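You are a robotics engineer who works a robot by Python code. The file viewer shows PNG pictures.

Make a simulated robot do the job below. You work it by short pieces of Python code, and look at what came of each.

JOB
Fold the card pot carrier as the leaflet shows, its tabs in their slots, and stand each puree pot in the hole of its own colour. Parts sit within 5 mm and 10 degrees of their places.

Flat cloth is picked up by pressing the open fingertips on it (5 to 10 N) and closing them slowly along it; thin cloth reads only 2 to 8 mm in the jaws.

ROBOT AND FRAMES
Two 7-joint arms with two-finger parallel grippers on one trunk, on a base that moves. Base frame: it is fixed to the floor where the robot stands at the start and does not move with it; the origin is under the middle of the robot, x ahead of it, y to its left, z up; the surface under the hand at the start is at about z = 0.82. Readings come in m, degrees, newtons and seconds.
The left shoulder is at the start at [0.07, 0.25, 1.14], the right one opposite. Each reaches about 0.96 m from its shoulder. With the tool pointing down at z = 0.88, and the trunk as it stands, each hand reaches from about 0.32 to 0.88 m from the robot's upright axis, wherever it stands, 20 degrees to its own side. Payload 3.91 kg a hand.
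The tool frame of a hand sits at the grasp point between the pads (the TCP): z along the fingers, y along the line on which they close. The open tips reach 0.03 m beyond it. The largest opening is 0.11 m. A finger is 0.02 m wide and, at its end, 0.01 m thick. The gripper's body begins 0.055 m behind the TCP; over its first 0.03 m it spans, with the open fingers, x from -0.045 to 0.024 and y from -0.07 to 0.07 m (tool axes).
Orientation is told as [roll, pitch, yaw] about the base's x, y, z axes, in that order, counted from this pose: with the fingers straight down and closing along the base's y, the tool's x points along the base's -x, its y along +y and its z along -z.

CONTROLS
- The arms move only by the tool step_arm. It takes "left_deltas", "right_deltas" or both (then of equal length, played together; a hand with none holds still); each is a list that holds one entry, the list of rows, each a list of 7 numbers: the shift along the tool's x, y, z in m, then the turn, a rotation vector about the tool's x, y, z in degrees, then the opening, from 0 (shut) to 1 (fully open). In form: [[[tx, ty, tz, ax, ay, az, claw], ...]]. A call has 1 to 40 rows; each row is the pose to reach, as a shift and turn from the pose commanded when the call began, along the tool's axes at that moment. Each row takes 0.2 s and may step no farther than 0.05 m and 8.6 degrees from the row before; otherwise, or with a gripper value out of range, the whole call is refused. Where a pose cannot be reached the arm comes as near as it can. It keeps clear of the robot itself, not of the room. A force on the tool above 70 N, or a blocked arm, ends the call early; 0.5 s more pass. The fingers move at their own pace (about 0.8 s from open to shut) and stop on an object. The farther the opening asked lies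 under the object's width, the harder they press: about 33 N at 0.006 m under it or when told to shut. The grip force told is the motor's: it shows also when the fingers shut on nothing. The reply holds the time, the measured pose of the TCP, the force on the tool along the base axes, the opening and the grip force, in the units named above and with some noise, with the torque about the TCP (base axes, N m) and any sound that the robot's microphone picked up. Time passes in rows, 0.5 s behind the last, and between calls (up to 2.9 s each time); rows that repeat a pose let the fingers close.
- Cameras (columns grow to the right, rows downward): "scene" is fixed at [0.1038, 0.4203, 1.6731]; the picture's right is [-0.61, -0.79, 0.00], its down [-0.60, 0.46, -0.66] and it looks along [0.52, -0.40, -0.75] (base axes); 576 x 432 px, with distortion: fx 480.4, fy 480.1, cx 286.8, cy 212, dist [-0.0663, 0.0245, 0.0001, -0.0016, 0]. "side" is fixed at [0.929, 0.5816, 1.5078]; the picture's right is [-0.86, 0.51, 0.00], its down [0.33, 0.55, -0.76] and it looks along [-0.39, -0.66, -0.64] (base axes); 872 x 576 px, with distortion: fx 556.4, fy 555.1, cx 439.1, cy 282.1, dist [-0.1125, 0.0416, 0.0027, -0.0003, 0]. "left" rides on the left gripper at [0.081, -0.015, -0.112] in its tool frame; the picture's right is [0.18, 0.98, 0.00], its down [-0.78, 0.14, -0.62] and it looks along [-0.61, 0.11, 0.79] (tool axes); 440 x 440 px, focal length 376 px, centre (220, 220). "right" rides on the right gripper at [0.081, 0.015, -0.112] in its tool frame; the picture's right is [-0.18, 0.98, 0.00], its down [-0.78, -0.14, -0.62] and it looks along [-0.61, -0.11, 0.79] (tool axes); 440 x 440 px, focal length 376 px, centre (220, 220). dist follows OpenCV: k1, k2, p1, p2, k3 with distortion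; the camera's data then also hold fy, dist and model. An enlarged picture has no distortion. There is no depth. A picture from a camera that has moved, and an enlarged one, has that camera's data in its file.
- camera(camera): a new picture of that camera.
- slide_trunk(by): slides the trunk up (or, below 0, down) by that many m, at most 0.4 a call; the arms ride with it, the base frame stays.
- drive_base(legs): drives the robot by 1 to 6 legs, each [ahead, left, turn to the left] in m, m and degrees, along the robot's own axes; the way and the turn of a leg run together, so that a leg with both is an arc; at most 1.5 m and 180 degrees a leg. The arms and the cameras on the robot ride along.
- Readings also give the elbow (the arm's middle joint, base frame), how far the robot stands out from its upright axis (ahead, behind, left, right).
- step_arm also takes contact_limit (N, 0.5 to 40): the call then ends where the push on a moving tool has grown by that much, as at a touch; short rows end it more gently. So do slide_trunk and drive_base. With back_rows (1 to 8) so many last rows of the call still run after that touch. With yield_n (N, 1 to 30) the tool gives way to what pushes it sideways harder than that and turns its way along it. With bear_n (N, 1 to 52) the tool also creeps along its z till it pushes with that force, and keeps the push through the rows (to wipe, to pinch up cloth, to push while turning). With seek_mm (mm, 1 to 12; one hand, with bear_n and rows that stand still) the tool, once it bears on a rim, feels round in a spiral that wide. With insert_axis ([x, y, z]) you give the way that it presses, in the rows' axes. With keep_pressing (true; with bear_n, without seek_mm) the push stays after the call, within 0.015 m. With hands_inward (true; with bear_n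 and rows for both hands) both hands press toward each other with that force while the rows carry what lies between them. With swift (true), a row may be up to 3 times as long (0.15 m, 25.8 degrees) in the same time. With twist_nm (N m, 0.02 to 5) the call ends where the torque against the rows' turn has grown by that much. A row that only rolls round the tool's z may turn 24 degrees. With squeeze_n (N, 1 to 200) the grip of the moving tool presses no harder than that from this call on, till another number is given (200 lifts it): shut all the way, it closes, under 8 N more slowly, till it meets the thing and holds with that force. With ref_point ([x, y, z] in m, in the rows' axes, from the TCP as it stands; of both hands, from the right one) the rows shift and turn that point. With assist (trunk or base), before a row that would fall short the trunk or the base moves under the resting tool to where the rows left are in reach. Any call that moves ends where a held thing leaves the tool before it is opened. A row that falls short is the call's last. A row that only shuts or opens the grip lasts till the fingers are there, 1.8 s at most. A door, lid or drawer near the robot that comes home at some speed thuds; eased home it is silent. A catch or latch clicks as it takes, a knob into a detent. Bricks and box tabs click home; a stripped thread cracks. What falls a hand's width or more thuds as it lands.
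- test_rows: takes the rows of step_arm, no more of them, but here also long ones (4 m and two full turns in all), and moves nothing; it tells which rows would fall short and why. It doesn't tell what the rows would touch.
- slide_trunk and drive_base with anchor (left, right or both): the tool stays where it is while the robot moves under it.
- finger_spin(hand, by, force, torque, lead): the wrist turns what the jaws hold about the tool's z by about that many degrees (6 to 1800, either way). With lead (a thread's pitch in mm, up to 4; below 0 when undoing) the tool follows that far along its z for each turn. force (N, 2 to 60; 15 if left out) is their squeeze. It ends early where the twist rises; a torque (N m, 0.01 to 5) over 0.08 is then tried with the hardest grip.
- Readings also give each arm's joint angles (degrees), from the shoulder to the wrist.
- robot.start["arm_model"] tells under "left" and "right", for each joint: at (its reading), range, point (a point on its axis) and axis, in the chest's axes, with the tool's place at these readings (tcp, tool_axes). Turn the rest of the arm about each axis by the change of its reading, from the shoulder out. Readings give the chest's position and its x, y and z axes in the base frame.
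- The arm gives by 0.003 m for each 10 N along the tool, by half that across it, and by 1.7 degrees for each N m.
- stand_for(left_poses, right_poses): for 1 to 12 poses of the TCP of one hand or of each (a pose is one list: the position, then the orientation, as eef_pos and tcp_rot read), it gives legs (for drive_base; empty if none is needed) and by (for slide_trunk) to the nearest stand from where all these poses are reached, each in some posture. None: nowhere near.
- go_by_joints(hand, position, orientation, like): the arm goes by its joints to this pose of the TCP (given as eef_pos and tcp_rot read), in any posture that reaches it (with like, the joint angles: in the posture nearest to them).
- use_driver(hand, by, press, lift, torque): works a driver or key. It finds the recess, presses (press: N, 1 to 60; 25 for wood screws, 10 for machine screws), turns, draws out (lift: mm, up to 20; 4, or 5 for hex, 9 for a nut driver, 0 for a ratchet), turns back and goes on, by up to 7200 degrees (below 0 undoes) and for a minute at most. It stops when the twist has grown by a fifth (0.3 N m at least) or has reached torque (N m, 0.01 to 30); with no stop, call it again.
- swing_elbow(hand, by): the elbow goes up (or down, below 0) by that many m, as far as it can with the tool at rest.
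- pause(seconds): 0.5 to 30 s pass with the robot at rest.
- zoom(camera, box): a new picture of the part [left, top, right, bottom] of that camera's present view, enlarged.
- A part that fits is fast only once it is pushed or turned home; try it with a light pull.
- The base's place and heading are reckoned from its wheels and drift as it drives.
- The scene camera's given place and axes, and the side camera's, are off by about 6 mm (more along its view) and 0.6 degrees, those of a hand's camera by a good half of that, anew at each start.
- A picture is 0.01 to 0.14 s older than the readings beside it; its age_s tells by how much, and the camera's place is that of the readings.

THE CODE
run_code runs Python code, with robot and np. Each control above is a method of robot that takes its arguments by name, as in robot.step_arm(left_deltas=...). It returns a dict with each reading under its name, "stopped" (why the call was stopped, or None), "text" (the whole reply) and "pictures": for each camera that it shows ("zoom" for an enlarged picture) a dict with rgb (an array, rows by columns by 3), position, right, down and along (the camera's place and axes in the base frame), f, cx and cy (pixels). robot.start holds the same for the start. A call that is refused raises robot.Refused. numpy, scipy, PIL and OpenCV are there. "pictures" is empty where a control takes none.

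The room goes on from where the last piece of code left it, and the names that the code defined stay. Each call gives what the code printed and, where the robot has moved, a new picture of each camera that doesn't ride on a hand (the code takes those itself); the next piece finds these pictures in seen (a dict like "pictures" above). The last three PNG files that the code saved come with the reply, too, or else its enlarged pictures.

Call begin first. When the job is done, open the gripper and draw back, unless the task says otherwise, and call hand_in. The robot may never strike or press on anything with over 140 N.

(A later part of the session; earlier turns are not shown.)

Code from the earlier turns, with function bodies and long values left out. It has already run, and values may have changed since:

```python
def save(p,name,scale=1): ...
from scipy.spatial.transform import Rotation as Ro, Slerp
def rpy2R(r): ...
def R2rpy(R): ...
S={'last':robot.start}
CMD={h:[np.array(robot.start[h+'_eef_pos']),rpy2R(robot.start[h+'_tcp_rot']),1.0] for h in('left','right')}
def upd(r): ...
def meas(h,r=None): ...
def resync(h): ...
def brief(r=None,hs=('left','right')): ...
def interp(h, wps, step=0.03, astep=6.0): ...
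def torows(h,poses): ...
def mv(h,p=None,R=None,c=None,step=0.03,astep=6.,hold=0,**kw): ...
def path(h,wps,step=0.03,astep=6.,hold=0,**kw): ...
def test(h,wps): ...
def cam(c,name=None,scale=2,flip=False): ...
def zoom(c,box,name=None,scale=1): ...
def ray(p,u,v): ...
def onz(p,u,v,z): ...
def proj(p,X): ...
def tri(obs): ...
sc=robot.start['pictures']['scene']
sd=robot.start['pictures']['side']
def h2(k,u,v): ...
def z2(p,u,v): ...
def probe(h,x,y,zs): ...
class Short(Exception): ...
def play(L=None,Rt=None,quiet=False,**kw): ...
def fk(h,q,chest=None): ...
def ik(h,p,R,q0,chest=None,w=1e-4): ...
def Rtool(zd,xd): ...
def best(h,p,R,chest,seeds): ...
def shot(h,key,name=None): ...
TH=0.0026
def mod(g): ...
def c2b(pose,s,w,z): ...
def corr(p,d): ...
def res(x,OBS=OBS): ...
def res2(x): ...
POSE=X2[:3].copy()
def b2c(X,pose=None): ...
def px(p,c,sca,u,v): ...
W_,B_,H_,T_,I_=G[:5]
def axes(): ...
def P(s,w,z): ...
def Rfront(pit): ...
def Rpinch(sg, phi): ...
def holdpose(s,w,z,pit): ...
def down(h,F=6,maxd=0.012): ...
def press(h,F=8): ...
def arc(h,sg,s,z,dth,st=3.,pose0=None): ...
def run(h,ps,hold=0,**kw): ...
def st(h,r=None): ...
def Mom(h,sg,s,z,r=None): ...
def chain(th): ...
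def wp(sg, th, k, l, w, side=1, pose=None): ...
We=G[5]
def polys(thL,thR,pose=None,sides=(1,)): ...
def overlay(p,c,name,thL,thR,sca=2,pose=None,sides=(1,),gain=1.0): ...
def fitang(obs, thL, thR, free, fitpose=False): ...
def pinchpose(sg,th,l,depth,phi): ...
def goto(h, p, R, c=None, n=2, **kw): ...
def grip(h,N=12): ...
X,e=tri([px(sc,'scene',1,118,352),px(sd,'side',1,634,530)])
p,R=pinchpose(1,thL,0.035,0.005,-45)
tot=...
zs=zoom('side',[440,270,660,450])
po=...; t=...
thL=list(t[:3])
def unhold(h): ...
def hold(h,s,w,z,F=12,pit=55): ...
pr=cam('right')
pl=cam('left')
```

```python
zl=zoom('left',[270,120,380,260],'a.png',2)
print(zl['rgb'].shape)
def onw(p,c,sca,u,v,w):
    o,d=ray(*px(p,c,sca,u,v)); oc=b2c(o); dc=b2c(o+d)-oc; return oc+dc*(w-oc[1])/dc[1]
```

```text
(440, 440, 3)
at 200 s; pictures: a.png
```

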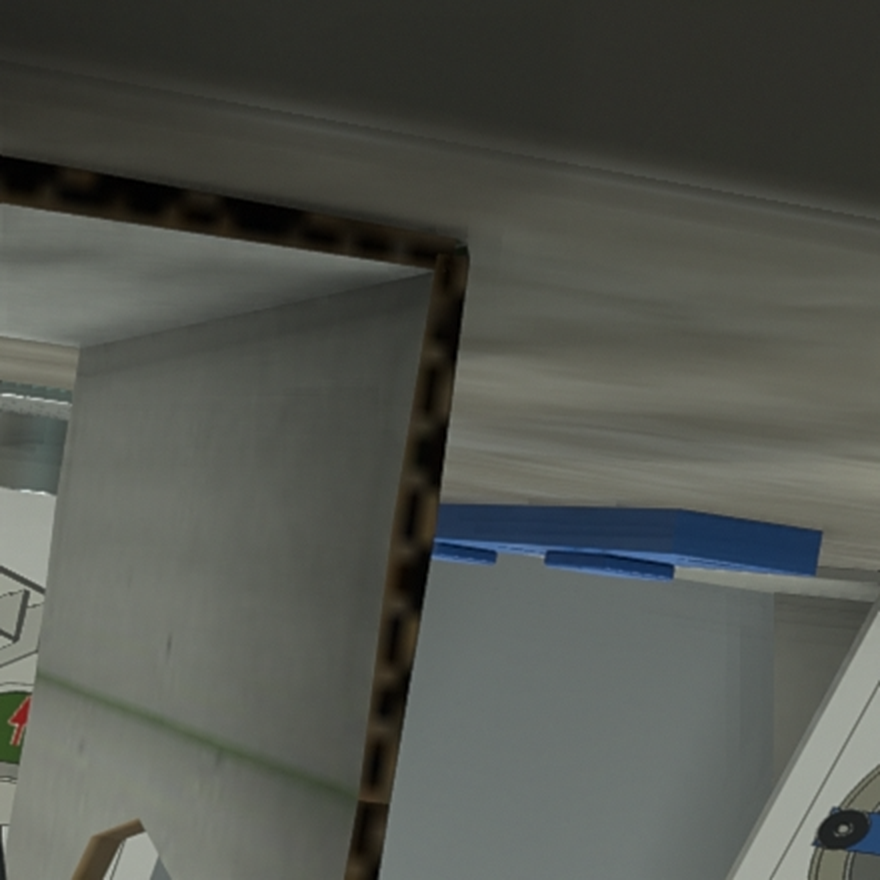

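```python
for uv in[(437,253),(469,256),(435,270),(359,800),(388,803),(100,213),(104,176)]: print(onw(zl,'left',2,*uv,-W_/2))
R=Rpinch(-1,0)
goto('right',P(-0.1455,0,0.037),R)
mv('right',CMD['right'][0]-[0,0,0.012],step=0.002,contact_limit=2,quiet=True);st('right')
for i in range(4):
    mv('right',hold=3,quiet=True)
    if S['last']['right_contact_force'][2]>1.2: break
    mv('right',CMD['right'][0]-[0,0,0.0006],quiet=True)
st('right')
grip('right',14)
ps=arc('right',-1,B_,TH/2,45,2.5)
print(robot.test_rows(right_deltas=[torows('right',ps)])['text'])
mv('right',CMD['right'][0]+[0,0,0.0007],hold=2,quiet=True)
for d in(10,20):
    run('right',arc('right',-1,B_,TH/2,d,2.5),hold=4,quiet=True);st('right')
pr=cam('right');overlay(pr,'right','a.png',thL,[30,0,0])
```

```text
[ 0.0776 -0.0456  0.0034]
[ 0.0796 -0.0456  0.0033]
[ 0.0776 -0.0456  0.0044]
[ 0.0782 -0.0456  0.0372]
[ 0.0801 -0.0456  0.0372]
[ 0.0565 -0.0456  0.0044]
[ 0.0564 -0.0456  0.0022]
right tip [-0.1439 -0.0011 -0.0003] cmdtip [-0.1439 -0.0011 -0.0003] F(s,w,z) [0.1 0.1 0.4] Tw 0.007 w 0.1098 g 0.1 | other F [-0.5, -1.5, 13.6]
right tip [-0.1439 -0.0011 -0.0007] cmdtip [-0.1439 -0.0011 -0.0021] F(s,w,z) [-0.9  0.5  4. ] Tw -0.066 w 0.1097 g 0.0 | other F [-1.0, 0.0, 13.3]
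right tip [-0.1435 -0.0004 -0.0007] cmdtip [-0.1439 -0.0011 -0.0021] F(s,w,z) [-0.8 -0.4  4.7] Tw -0.077 w 0.0911 g 11.7 | other F [-0.1, 1.0, 13.2]
every row is in reach
right tip [-0.1432  0.0011  0.0101] cmdtip [-0.1434 -0.0011  0.0103] F(s,w,z) [ 0.6  0.4 -0.5] Tw -0.055 w 0.0911 g 11.5 | other F [-0.1, 0.0, 10.4]
right tip [-0.1357  0.0011  0.0308] cmdtip [-0.1363 -0.0011  0.0324] F(s,w,z) [-1.8 -0.5 -0.9] Tw -0.058 w 0.0911 g 11.6 | other F [0.5, 0.0, 10.8]
at 217 s; pictures: scene, side, a.png
```

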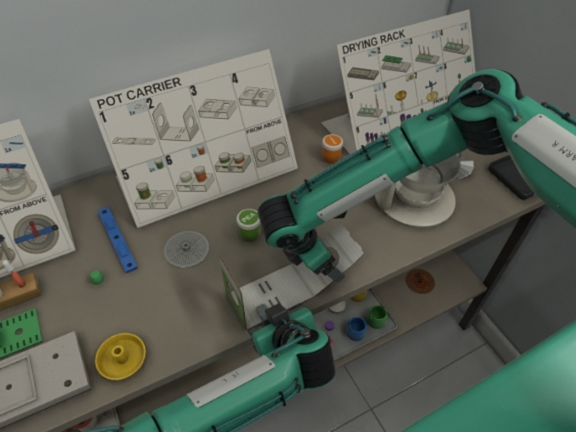

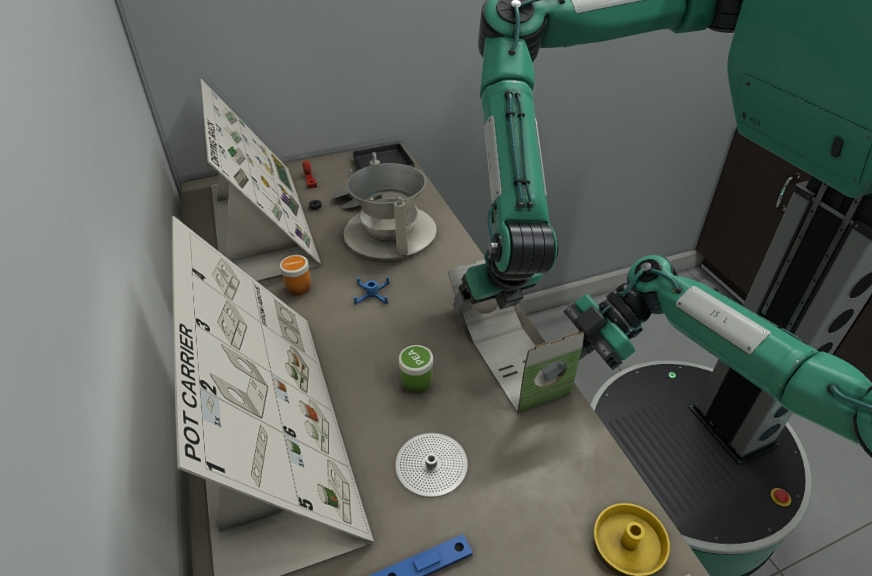

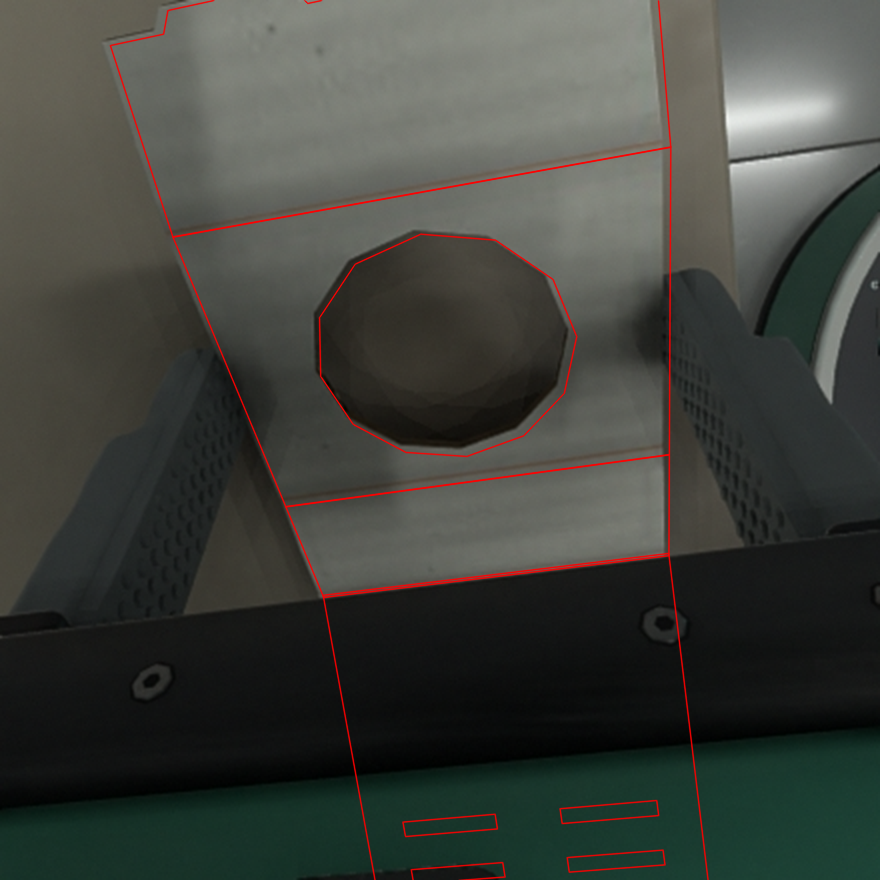

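```python
print(S['last']['right_joint angles'],S['last']['right_elbow'])
run('right',arc('right',-1,B_,TH/2,12,2.5),hold=4,quiet=True);st('right')
run('right',arc('right',-1,B_,TH/2,-20,4),hold=2,quiet=True);st('right')
mv('right',c=1.0,hold=3,quiet=True)
thR=[18.5,-1,0]
p,R=pinchpose(-1,thR,0.035,0.008,-35)
mv('right',p+[0,0,0.03],R,quiet=True)
goto('right',p,R); st('right'); print(S['last']['right_joint angles'],S['last']['right_elbow'])
pr=cam('right');overlay(pr,'right','a.png',thL,thR)
grip('right',14)
for d in(32,32):
    run('right',arc('right',-1,B_,TH/2,d,3),hold=4,quiet=True);st('right')
run('right',arc('right',-1,B_,TH/2,-30,4),hold=2,quiet=True);st('right')
mv('right',c=1.0,hold=4,quiet=True)
thR=[50,0,0]
pr=cam('right');overlay(pr,'right','b.png',thL,thR)
pl=cam('left');overlay(pl,'left','c.png',thL,thR,gain=1.4)
```

```text
[84.3, 11.1, -122.3, 81.6, 79.5, -84.9, -15.2] [0.3612, -0.1559, 1.254]
right tip [-0.1272 -0.0004  0.0443] cmdtip [-0.1286 -0.0011  0.044 ] F(s,w,z) [-1.7  0.7 -1. ] Tw -0.097 w 0.0911 g 11.9 | other F [0.1, 0.9, 11.2]
right tip [-0.1392  0.0001  0.0247] cmdtip [-0.1401 -0.0011  0.0238] F(s,w,z) [ 1.4 -0.2 -1.5] Tw 0.033 w 0.0911 g 11.8 | other F [-0.3, 0.5, 11.3]
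right tip [-0.1364 -0.0001  0.0156] cmdtip [-0.1375  0.0003  0.0141] F(s,w,z) [0.8 0.7 0.2] Tw -0.011 w 0.1099 g 0.1 | other F [-0.6, 0.3, 11.4]
[67.0, 42.5, -99.0, 87.9, 105.7, -42.5, -60.6] [0.2232, -0.3327, 1.1772]
right tip [-0.1364  0.      0.0157] cmdtip [-0.1375  0.0003  0.0141] F(s,w,z) [ 0.7 -0.4  0.5] Tw -0.001 w 0.0912 g 12.0 | other F [-0.6, 0.6, 10.2]
right tip [-0.1211  0.0024  0.0446] cmdtip [-0.1215  0.0003  0.0442] F(s,w,z) [-2.7 -0.5 -1.3] Tw -0.089 w 0.0912 g 12.6 | other F [-0.1, 0.0, 10.6]
right tip [-0.0902  0.0025  0.0624] cmdtip [-0.092   0.0003  0.0613] F(s,w,z) [-1.9 -1.   1.7] Tw -0.074 w 0.0912 g 12.0 | other F [-0.1, 0.5, 12.0]
right tip [-0.12    0.0017  0.0474] cmdtip [-0.12    0.0003  0.0457] F(s,w,z) [-0.7  1.3  2. ] Tw 0.04 w 0.0912 g 12.2 | other F [1.2, 0.1, 9.2]
at 240 s; pictures: scene, side, a.png, b.png, c.png
```

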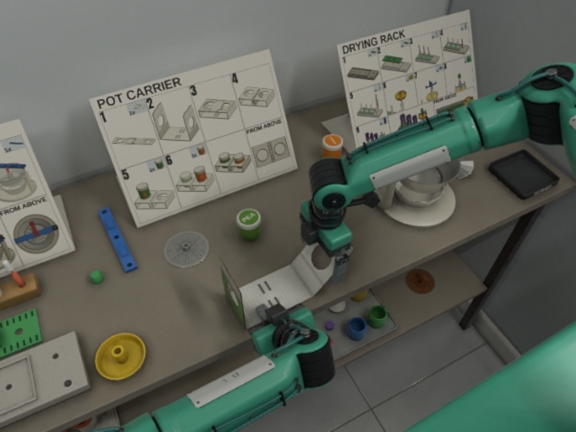

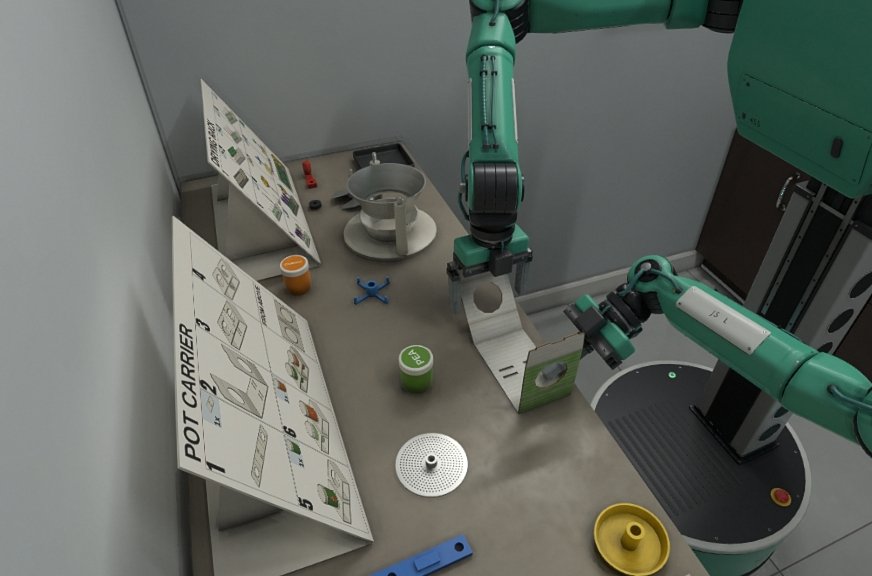

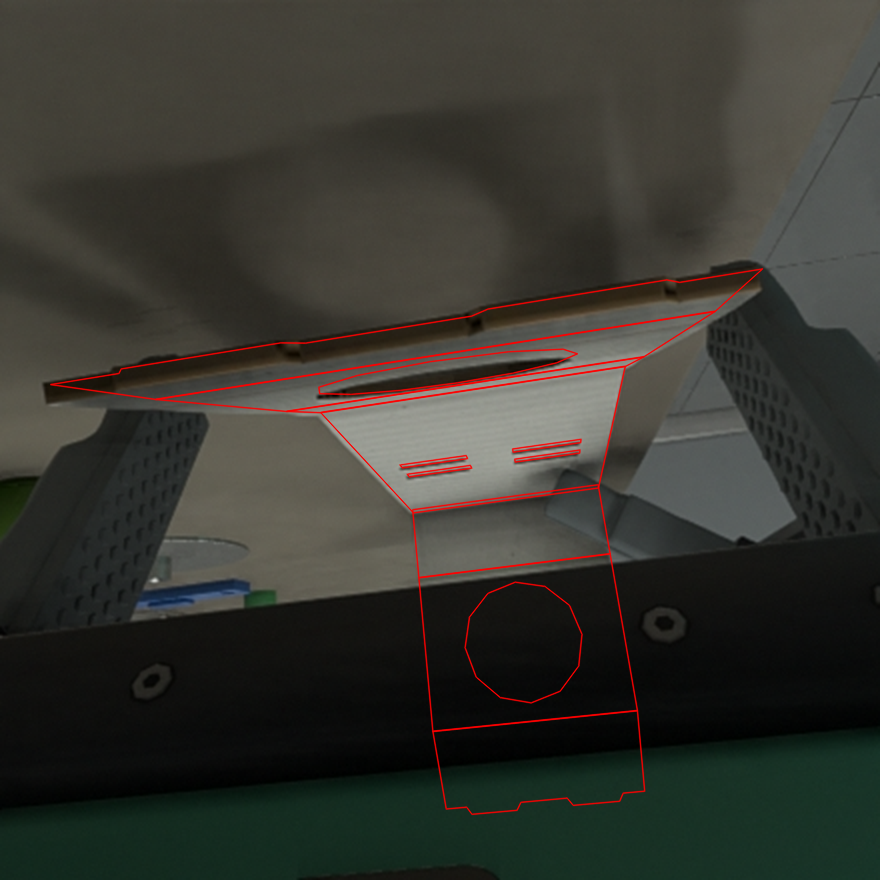

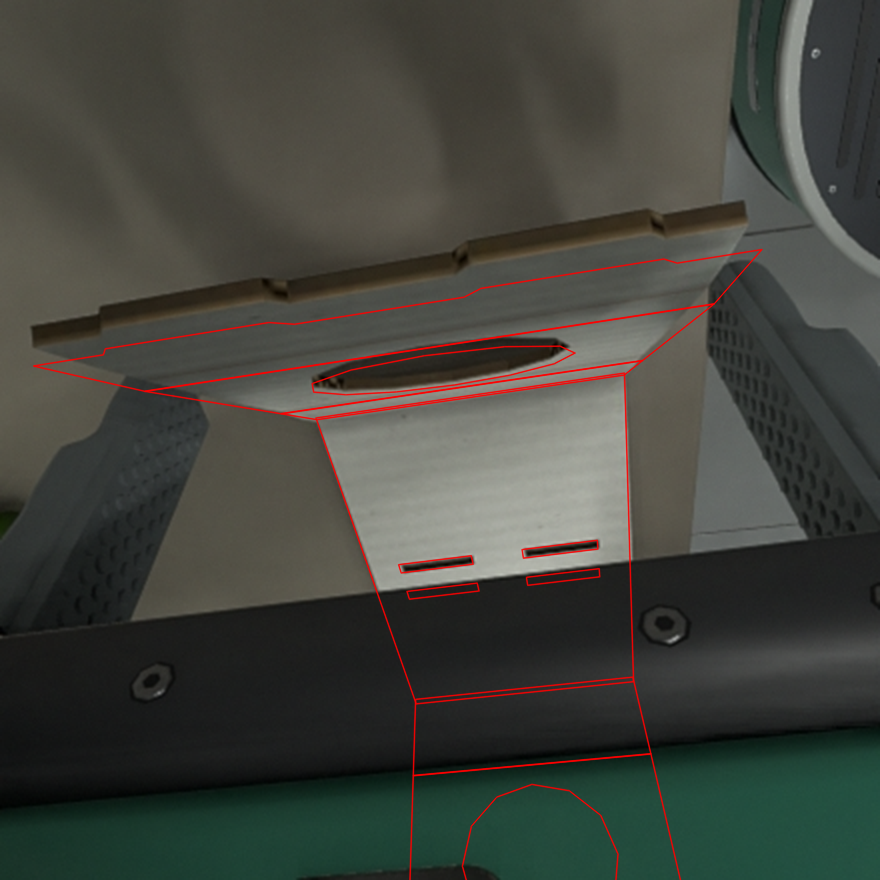

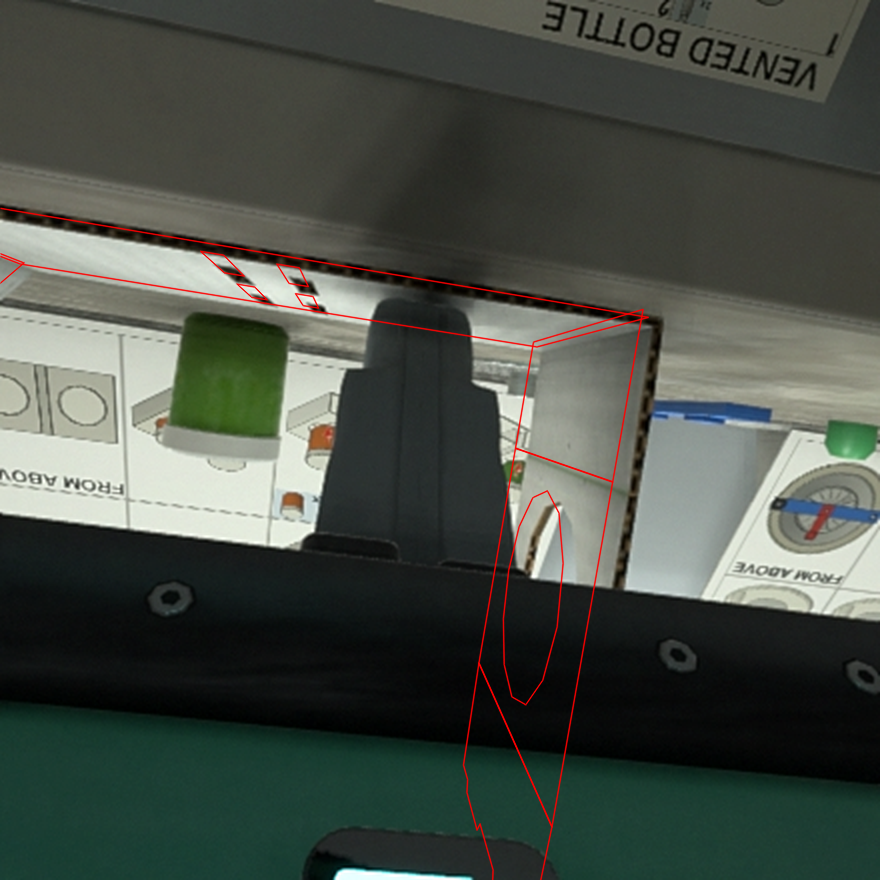

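```python
def stage1(h,sg,th,phi,peak,back,depth=0.006):
    p,R=pinchpose(sg,[th,0,0],0.035,depth,phi)
    mv(h,p-0.01*R[:,2],R,quiet=True)
    goto(h,p,R); st(h); print(S['last'][h+'_joint angles'],S['last'][h+'_elbow'])
    r=grip(h,14)
    assert 0.088<r[h+'_width']<0.094
    for d in((peak-th)/2,)*2:
        run(h,arc(h,sg,B_,TH/2,d,3),hold=4,quiet=True);st(h)
    run(h,arc(h,sg,B_,TH/2,-back,4),hold=2,quiet=True);st(h)
    mv(h,c=1.0,hold=4,quiet=True)
POSE[:2]+=0.0008*axes()[0][:2]
stage1('right',-1,48.5,-44,110,35)
stage1('right',-1,72,-48,130,38,0.008)
thR=[90,0,0]
mv('right',CMD['right'][0]-0.09*CMD['right'][1][:,2],quiet=True)
mv('right',P(-0.18,0,0.2),Rpinch(-1,-5),hold=2,quiet=True)
pr=cam('right');overlay(pr,'right','a.png',thL,thR)
zs=zoom('side',[430,250,650,430]);overlay(zs,'side','b.png',thL,thR,1.3)
```

```text
right tip [-0.1189 -0.      0.0481] cmdtip [-0.119  -0.0011  0.0485] F(s,w,z) [ 0.6  0.2 -0.6] Tw 0.016 w 0.1098 g 0.0 | other F [0.1, 0.0, 10.6]
[64.0, 44.0, -93.2, 89.0, 113.8, -42.3, -67.8] [0.2083, -0.3383, 1.1687]
right tip [-0.1186  0.0001  0.0491] cmdtip [-0.119  -0.0011  0.0485] F(s,w,z) [ 0.5 -0.4 -0.2] Tw 0.023 w 0.0917 g 13.0 | other F [-0.5, -0.3, 11.0]
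right tip [-0.0873  0.0003  0.0639] cmdtip [-0.0889 -0.0011  0.0633] F(s,w,z) [-1.1  0.8 -0.2] Tw -0.074 w 0.0917 g 13.4 | other F [0.2, -0.1, 10.5]
right tip [-0.0547 -0.0002  0.062 ] cmdtip [-0.0556 -0.0011  0.0607] F(s,w,z) [-1.8  1.8 -0.3] Tw -0.074 w 0.0917 g 12.6 | other F [-0.1, -0.4, 11.0]
right tip [-0.0927 -0.0004  0.0625] cmdtip [-0.0935 -0.0011  0.0623] F(s,w,z) [-0.9  0.8  2.2] Tw -0.068 w 0.0917 g 12.7 | other F [0.3, -0.5, 12.0]
right tip [-0.0912 -0.0015  0.0613] cmdtip [-0.0931 -0.0014  0.0602] F(s,w,z) [-0.5 -1.3 -0.1] Tw -0.011 w 0.1096 g 0.1 | other F [-0.1, 0.5, 11.9]
[61.9, 42.6, -90.3, 89.2, 115.8, -41.3, -69.0] [0.2101, -0.329, 1.1627]
right tip [-0.0915 -0.0014  0.0609] cmdtip [-0.0931 -0.0014  0.0602] F(s,w,z) [ 0.3  0.1 -0.8] Tw 0.004 w 0.0913 g 12.3 | other F [0.3, 0.7, 11.4]
right tip [-0.0623 -0.0005  0.0606] cmdtip [-0.0626 -0.0014  0.0606] F(s,w,z) [-0.3  2.3  1. ] Tw -0.043 w 0.0913 g 12.0 | other F [-0.3, 0.0, 10.5]
right tip [-0.0343 -0.0005  0.0457] cmdtip [-0.0356 -0.0014  0.0462] F(s,w,z) [-2.2  3.   0.9] Tw -0.086 w 0.0913 g 12.6 | other F [-0.2, -0.4, 11.1]
right tip [-0.072  -0.002   0.0628] cmdtip [-0.072  -0.0014  0.0622] F(s,w,z) [ 0.5 -0.1  0. ] Tw 0.014 w 0.0913 g 12.4 | other F [-0.5, 0.1, 10.4]
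at 277 s; pictures: scene, side, a.png, b.png
```

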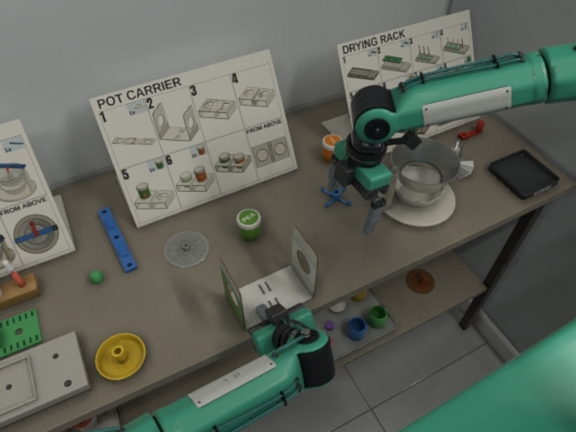

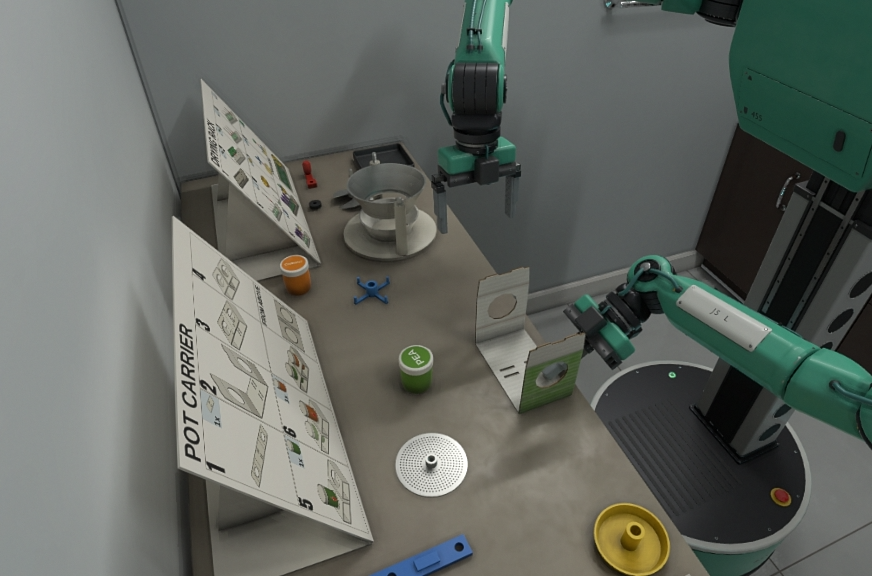

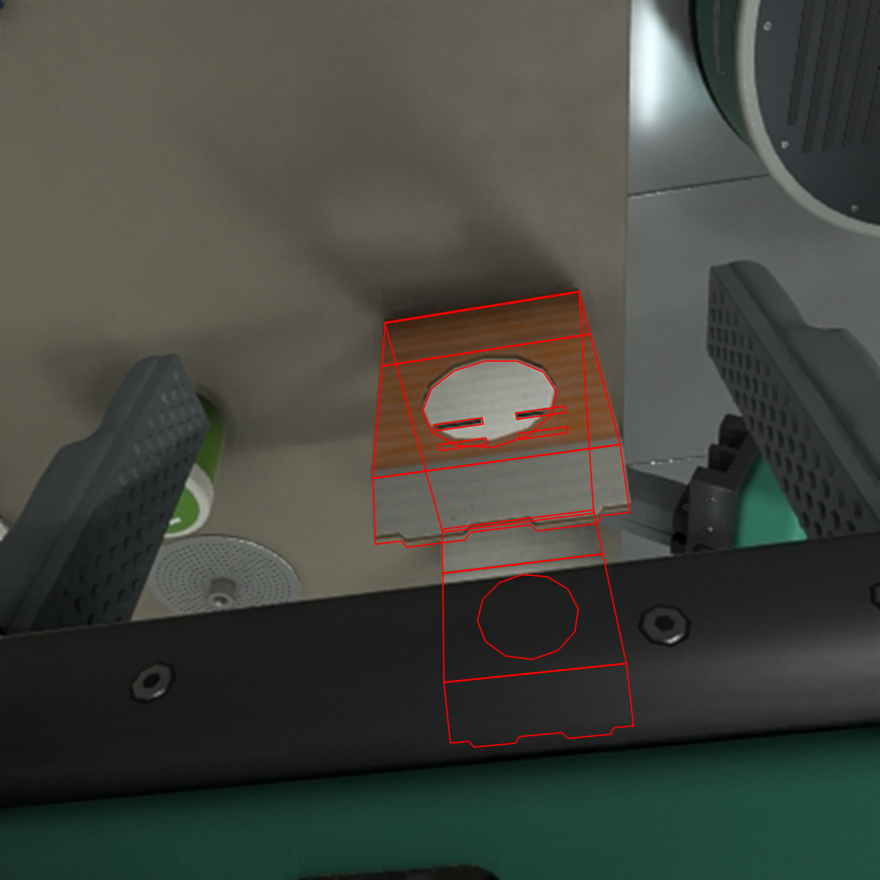

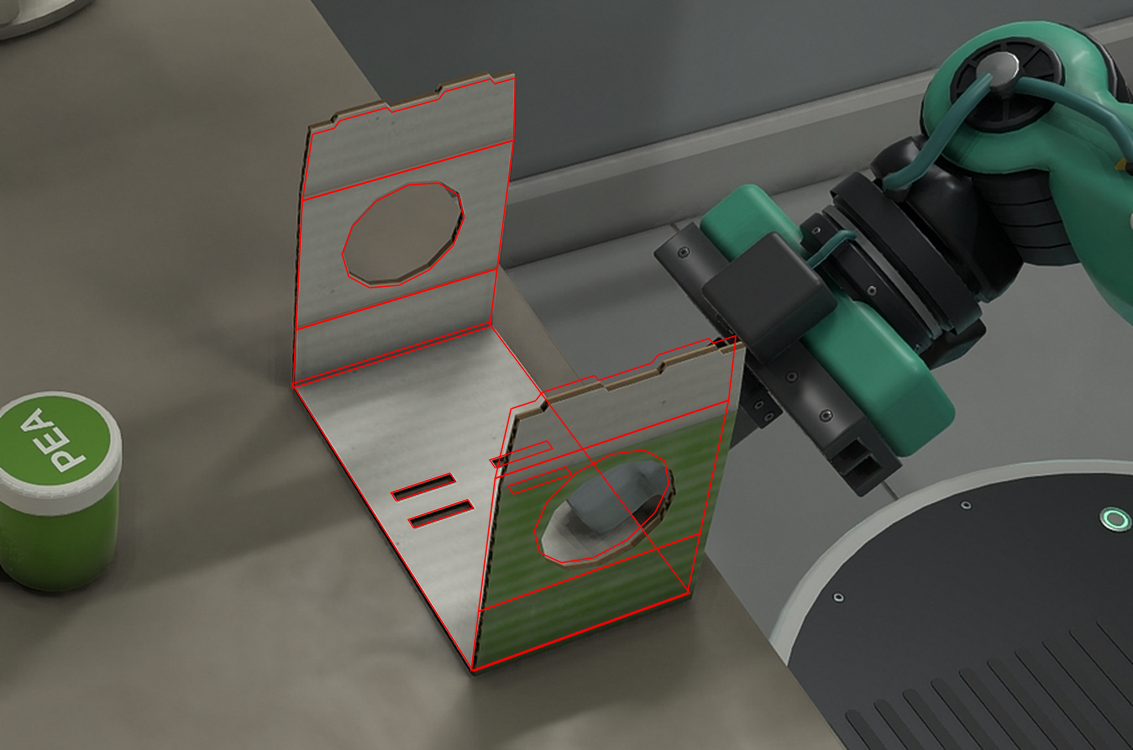

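```python
thR=[89.3,0,0];thL=[89.5,0,0]
p,R=pinchpose(-1,thR,0.04,0.006,-25)
mv('right',p-0.085*R[:,2],R,quiet=True)
goto('right',p,R); st('right')
pr=cam('right');overlay(pr,'right','a.png',thL,thR)
r=grip('right',14)
run('right',arc('right',-1,B_,TH/2,-25,3),hold=4,quiet=True);st('right')
run('right',arc('right',-1,B_,TH/2,12,3),hold=2,quiet=True);st('right')
mv('right',c=1.0,hold=4,quiet=True)
goto('right',p,R)
pr=cam('right');overlay(pr,'right','b.png',thL,thR)
```

```text
right tip [-0.0756 -0.0001  0.0702] cmdtip [-0.0761 -0.0003  0.0696] F(s,w,z) [-0.3  0.6  0.1] Tw 0.004 w 0.1098 g 0.1 | other F [-0.7, -0.5, 10.3]
right tip [-0.0755 -0.0004  0.0707] cmdtip [-0.0761 -0.0003  0.0696] F(s,w,z) [-0.   0.6  0. ] Tw -0.004 w 0.0913 g 12.0 | other F [-0.2, 0.4, 11.3]
right tip [-0.1054  0.0006  0.0639] cmdtip [-0.105  -0.0003  0.0636] F(s,w,z) [ 1.4 -0.8  0.9] Tw 0.056 w 0.0913 g 12.5 | other F [-0.2, 0.4, 11.6]
right tip [-0.0911  0.0008  0.0683] cmdtip [-0.0915 -0.0003  0.0681] F(s,w,z) [ 0.4 -1.4 -0.1] Tw 0.032 w 0.0913 g 12.4 | other F [0.3, 0.5, 10.6]
at 294 s; pictures: scene, side, a.png, b.png
```

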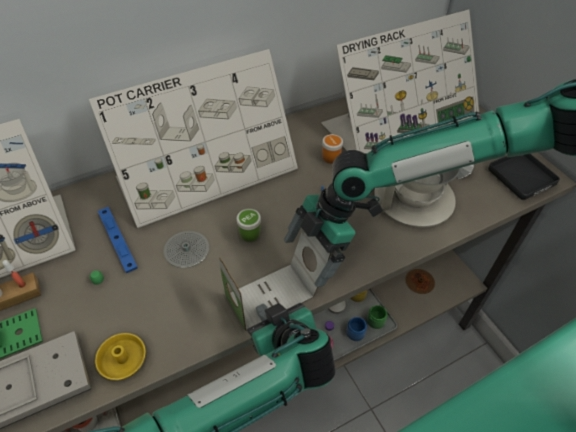

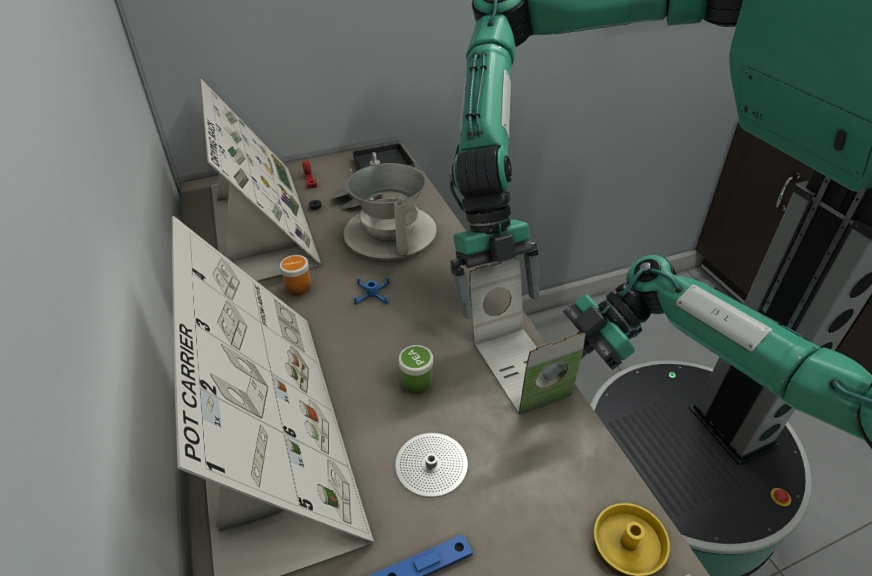

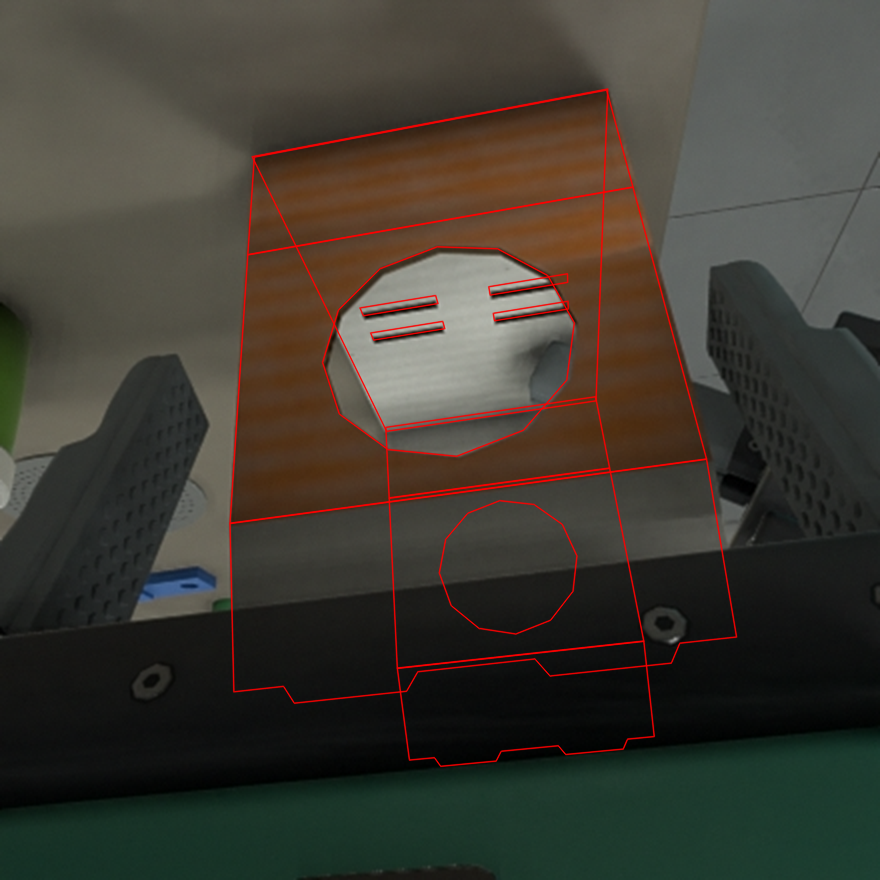

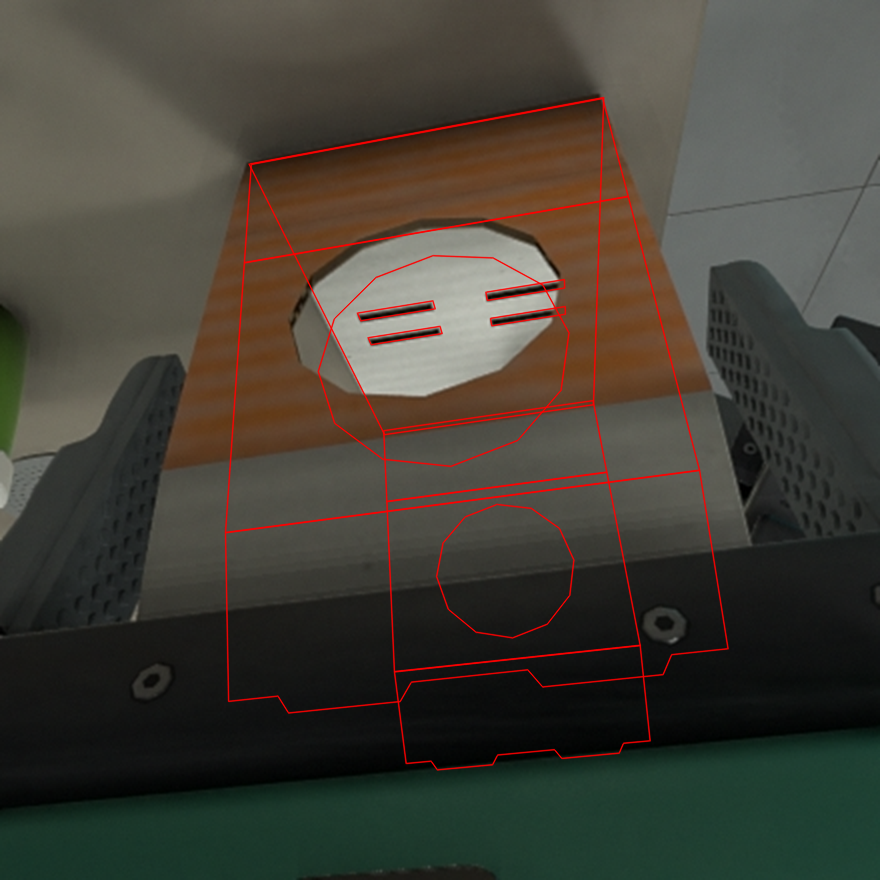

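```python
t,po=fitang([(pr,'right',2,(163,470),(-1,2,0,W_/2,-1)),(pr,'right',2,(711,390),(-1,2,0,-W_/2,-1))],thL,[75,0,0],[3])
zs=zoom('side',[430,250,650,430]);overlay(zs,'side','b.png',thL,t[3:],1.3)
```

```text
angles [89.5  0.   0.  77.2  0.   0. ] pose [ 0.525   0.1344 -8.1991] res [ 4.4 -1.9  5.5 -0.2]
at 294 s; pictures: b.png
```

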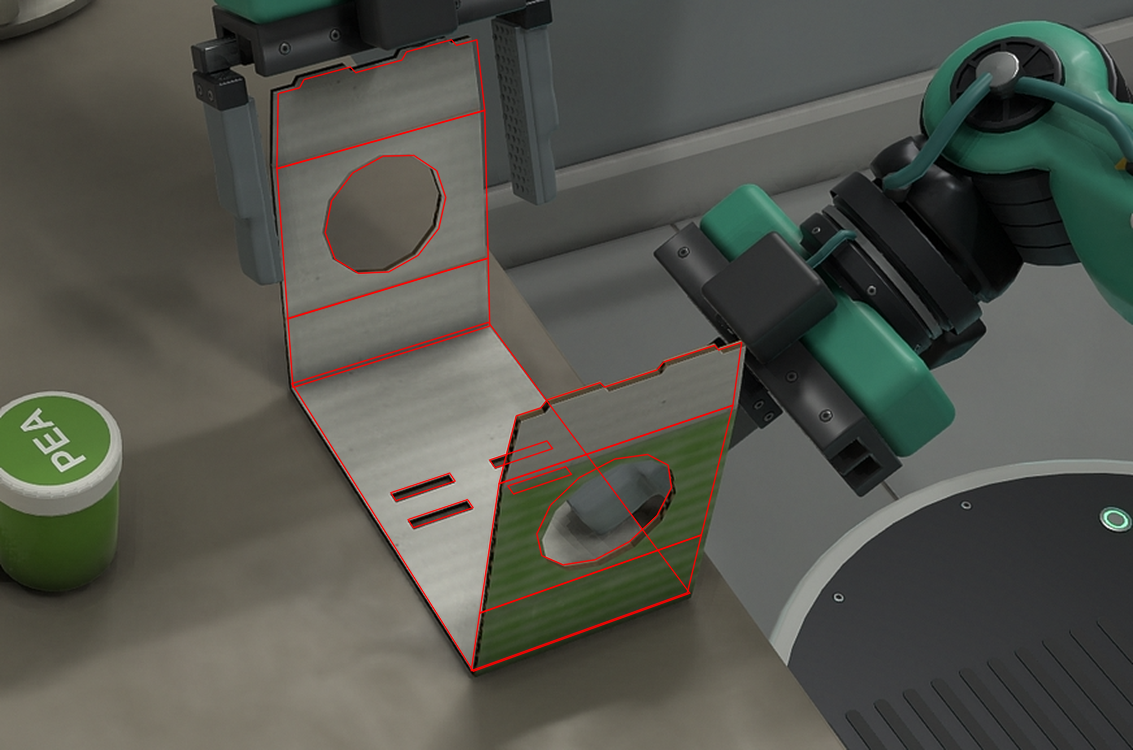

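```python
def topframe(sg,t1,t2):
    es,ew=axes(); Ps,_=chain([t1,t2,0]); return P(sg*Ps[1][0],0,Ps[1][1]),Ro.from_rotvec(ew*sg*np.radians(t1+t2)).as_matrix()
GS={}
def attach(h,sg,t1,t2):
    o,Q=topframe(sg,t1,t2); GS[h]=dict(sg=sg,t=np.array([t1,t2],float),p=Q.T@(CMD[h][0]-o),R=Q.T@CMD[h][1])
def fold(h,t1,t2,stp=3.,hold=4,**kw):
    g=GS[h]; a=g['t'].copy(); b=np.array([t1,t2],float); n=max(1,int(np.ceil(max(abs((b-a).sum()),np.abs(b-a).max())/stp))); ps=[]
    for i in range(1,n+1):
        o,Q=topframe(g['sg'],*(a+(b-a)*i/n)); ps.append((o+Q@g['p'],Q@g['R'],CMD[h][2]))
    r=run(h,ps,hold=hold,quiet=True,**kw); g['t']=b; print((t1,t2),end=' ');st(h); return r
def repinch(h,sg,th,phi,l=0.035,depth=0.008,N=20,back=0.008):
    p,R=pinchpose(sg,th,l,depth,phi)
    mv(h,p-back*R[:,2],R,quiet=True); goto(h,p,R); r=grip(h,N); assert 0.088<r[h+'_width']<0.094
    attach(h,sg,th[0],th[1]); print(S['last'][h+'_joint angles'])
resync('left'); mv('left',CMD['left'][0]+[0,0,0.008],step=0.004,quiet=True)
p,R=holdpose(0.048,-0.028,TH+0.007,55); goto('left',p,R); mv('left',CMD['left'][0]-[0,0,0.014],step=0.002,contact_limit=2.5,quiet=True); press('left',14)
repinch('right',-1,[77,0,0],-52)
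fold('right',105,0);fold('right',131,0);fold('right',92,0,4)
fold('right',90,20,2);fold('right',88,45);
pl=cam('left');overlay(pl,'left','a.png',thL,[88,45,0],gain=1.4)
zs=zoom('side',[430,250,650,430]);overlay(zs,'side','b.png',thL,[88,45,0],1.3)
```

```text
left t 300.5 p [0.4865, 0.1896, 0.8479] rot [-0.2, -55.2, -8.3] F [0.2, 0.3, 13.6] T [-0.04, -0.24, 0.01] w 0.0 g 19.2
chest axes: [[0.9872, -0.1596, -0.0027], [0.1596, 0.9872, 0.0004], [0.0026, -0.0009, 1.0]]
right tip [-0.087   0.0002  0.063 ] cmdtip [-0.0866 -0.0004  0.062 ] F(s,w,z) [-0.6  0.2  2.9] Tw 0.02 w 0.0909 g 19.9 | other F [-1.2, 0.4, 15.4]
[58.8, 42.0, -87.6, 86.9, 121.2, -41.3, -75.8]
(105, 0) right tip [-0.0571 -0.      0.0617] cmdtip [-0.057  -0.0004  0.0594] F(s,w,z) [ 0.4 -2.5  4.3] Tw 0.042 w 0.0909 g 19.5 | other F [-0.1, 0.0, 14.1]
(131, 0) right tip [-0.0327 -0.001   0.0479] cmdtip [-0.0336 -0.0004  0.0447] F(s,w,z) [ 1.  -1.2  4.5] Tw -0.011 w 0.0909 g 19.8 | other F [-0.1, -0.1, 13.1]
(92, 0) right tip [-0.0707  0.0016  0.065 ] cmdtip [-0.0706 -0.0004  0.0624] F(s,w,z) [-0.  -0.8  3. ] Tw 0.055 w 0.0909 g 19.6 | other F [-0.7, 0.4, 13.6]
(90, 20) right tip [-0.0629  0.0006  0.0639] cmdtip [-0.0636 -0.0004  0.0594] F(s,w,z) [ 1.7 -2.4  2.3] Tw 0.163 w 0.0909 g 19.8 | other F [0.6, 0.2, 14.7]
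(88, 45) right tip [-0.0558 -0.0005  0.0539] cmdtip [-0.0563 -0.0004  0.0522] F(s,w,z) [ 2.6 -1.5  2.9] Tw 0.091 w 0.0909 g 19.7 | other F [0.6, -0.7, 15.0]
at 321 s; pictures: scene, side, a.png, b.png
```

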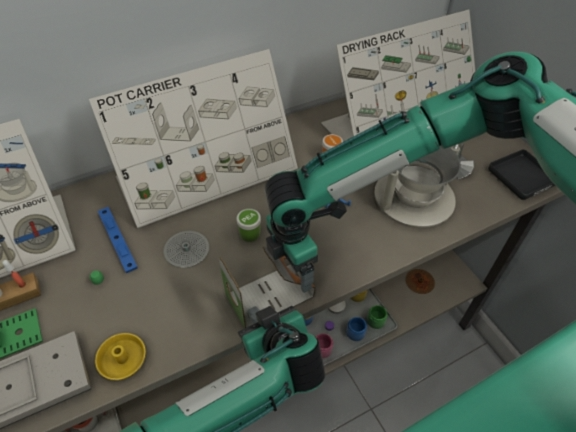

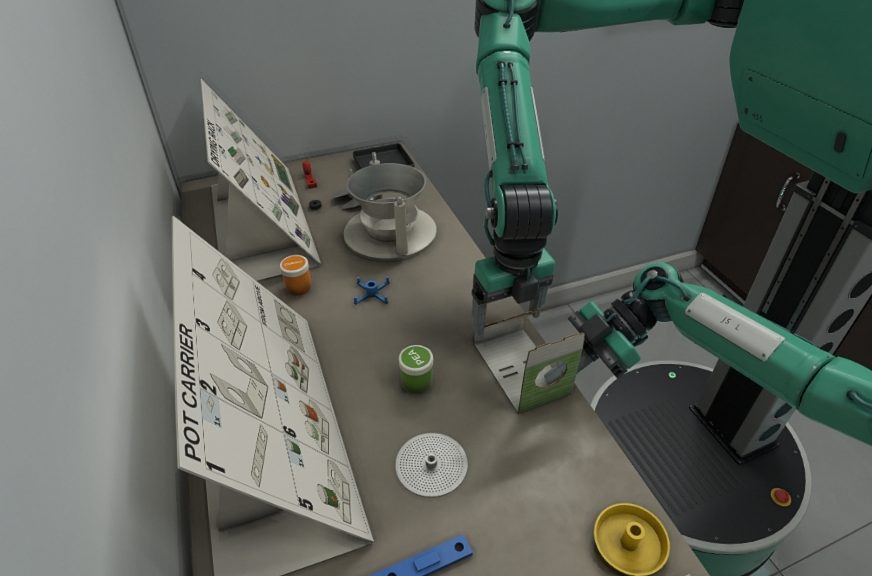

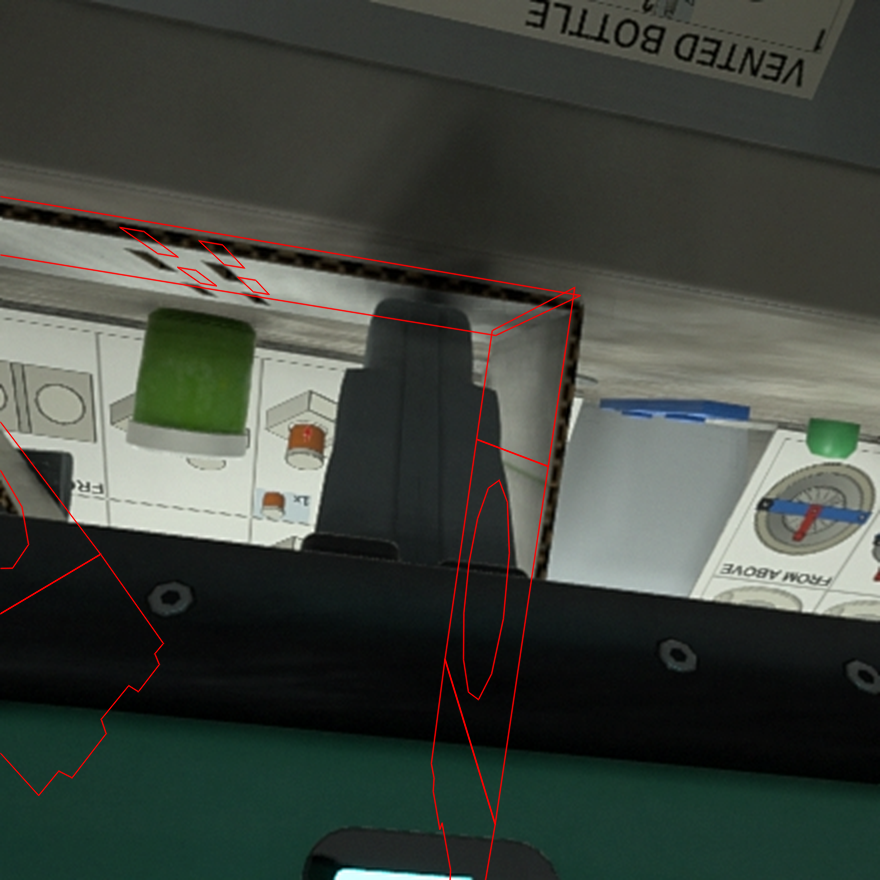

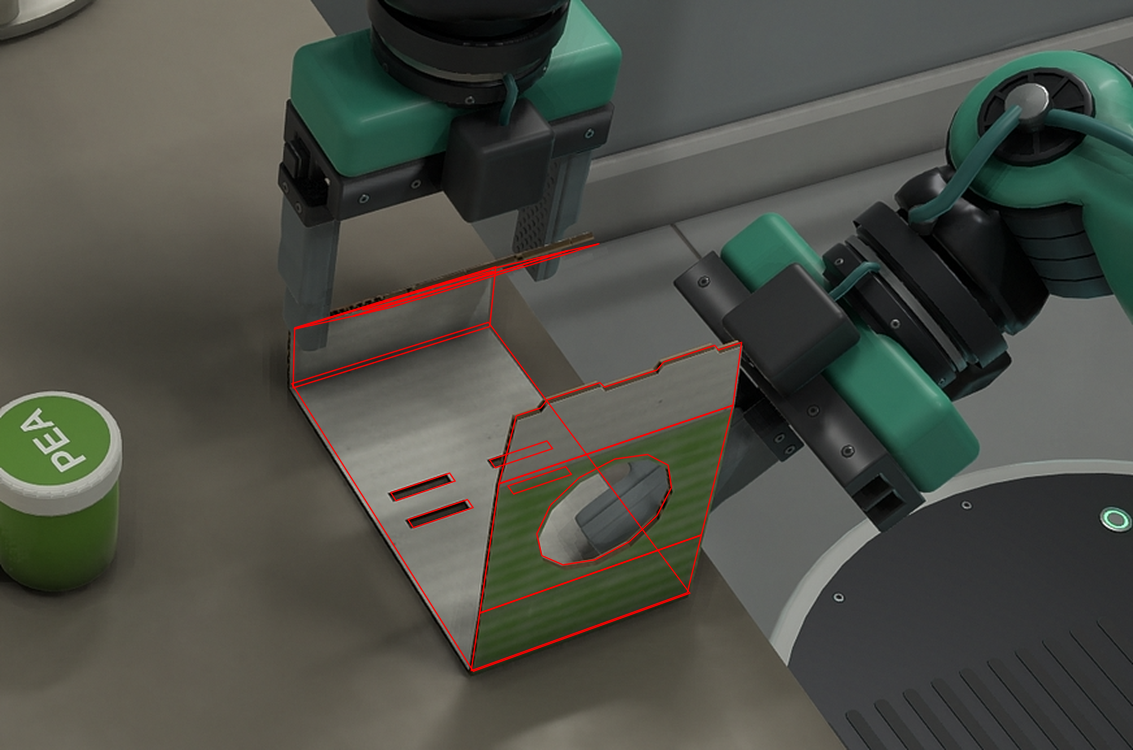

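```python
fold('right',86,72);fold('right',89,44,4)
mv('right',c=1.0,hold=4,quiet=True)
thR=[89.5,42,0]
p,R=pinchpose(-1,thR,0.035,0.008,-48)
mv('right',p,R,hold=3,quiet=True)
pr=cam('right');overlay(pr,'right','a.png',thL,thR)
zs=zoom('side',[430,250,650,430]);overlay(zs,'side','b.png',thL,thR,1.3)
```

```text
(86, 72) right tip [-0.0524  0.0001  0.043 ] cmdtip [-0.0522 -0.0004  0.0412] F(s,w,z) [ 1.3 -0.1  2.1] Tw 0.028 w 0.0909 g 19.6 | other F [-0.5, 0.0, 14.3]
(89, 44) right tip [-0.0542  0.0006  0.0543] cmdtip [-0.0557 -0.0004  0.0522] F(s,w,z) [0.3 1.1 2.1] Tw -0.076 w 0.0909 g 20.0 | other F [-0.4, -0.5, 13.1]
at 330 s; pictures: scene, side, a.png, b.png
```

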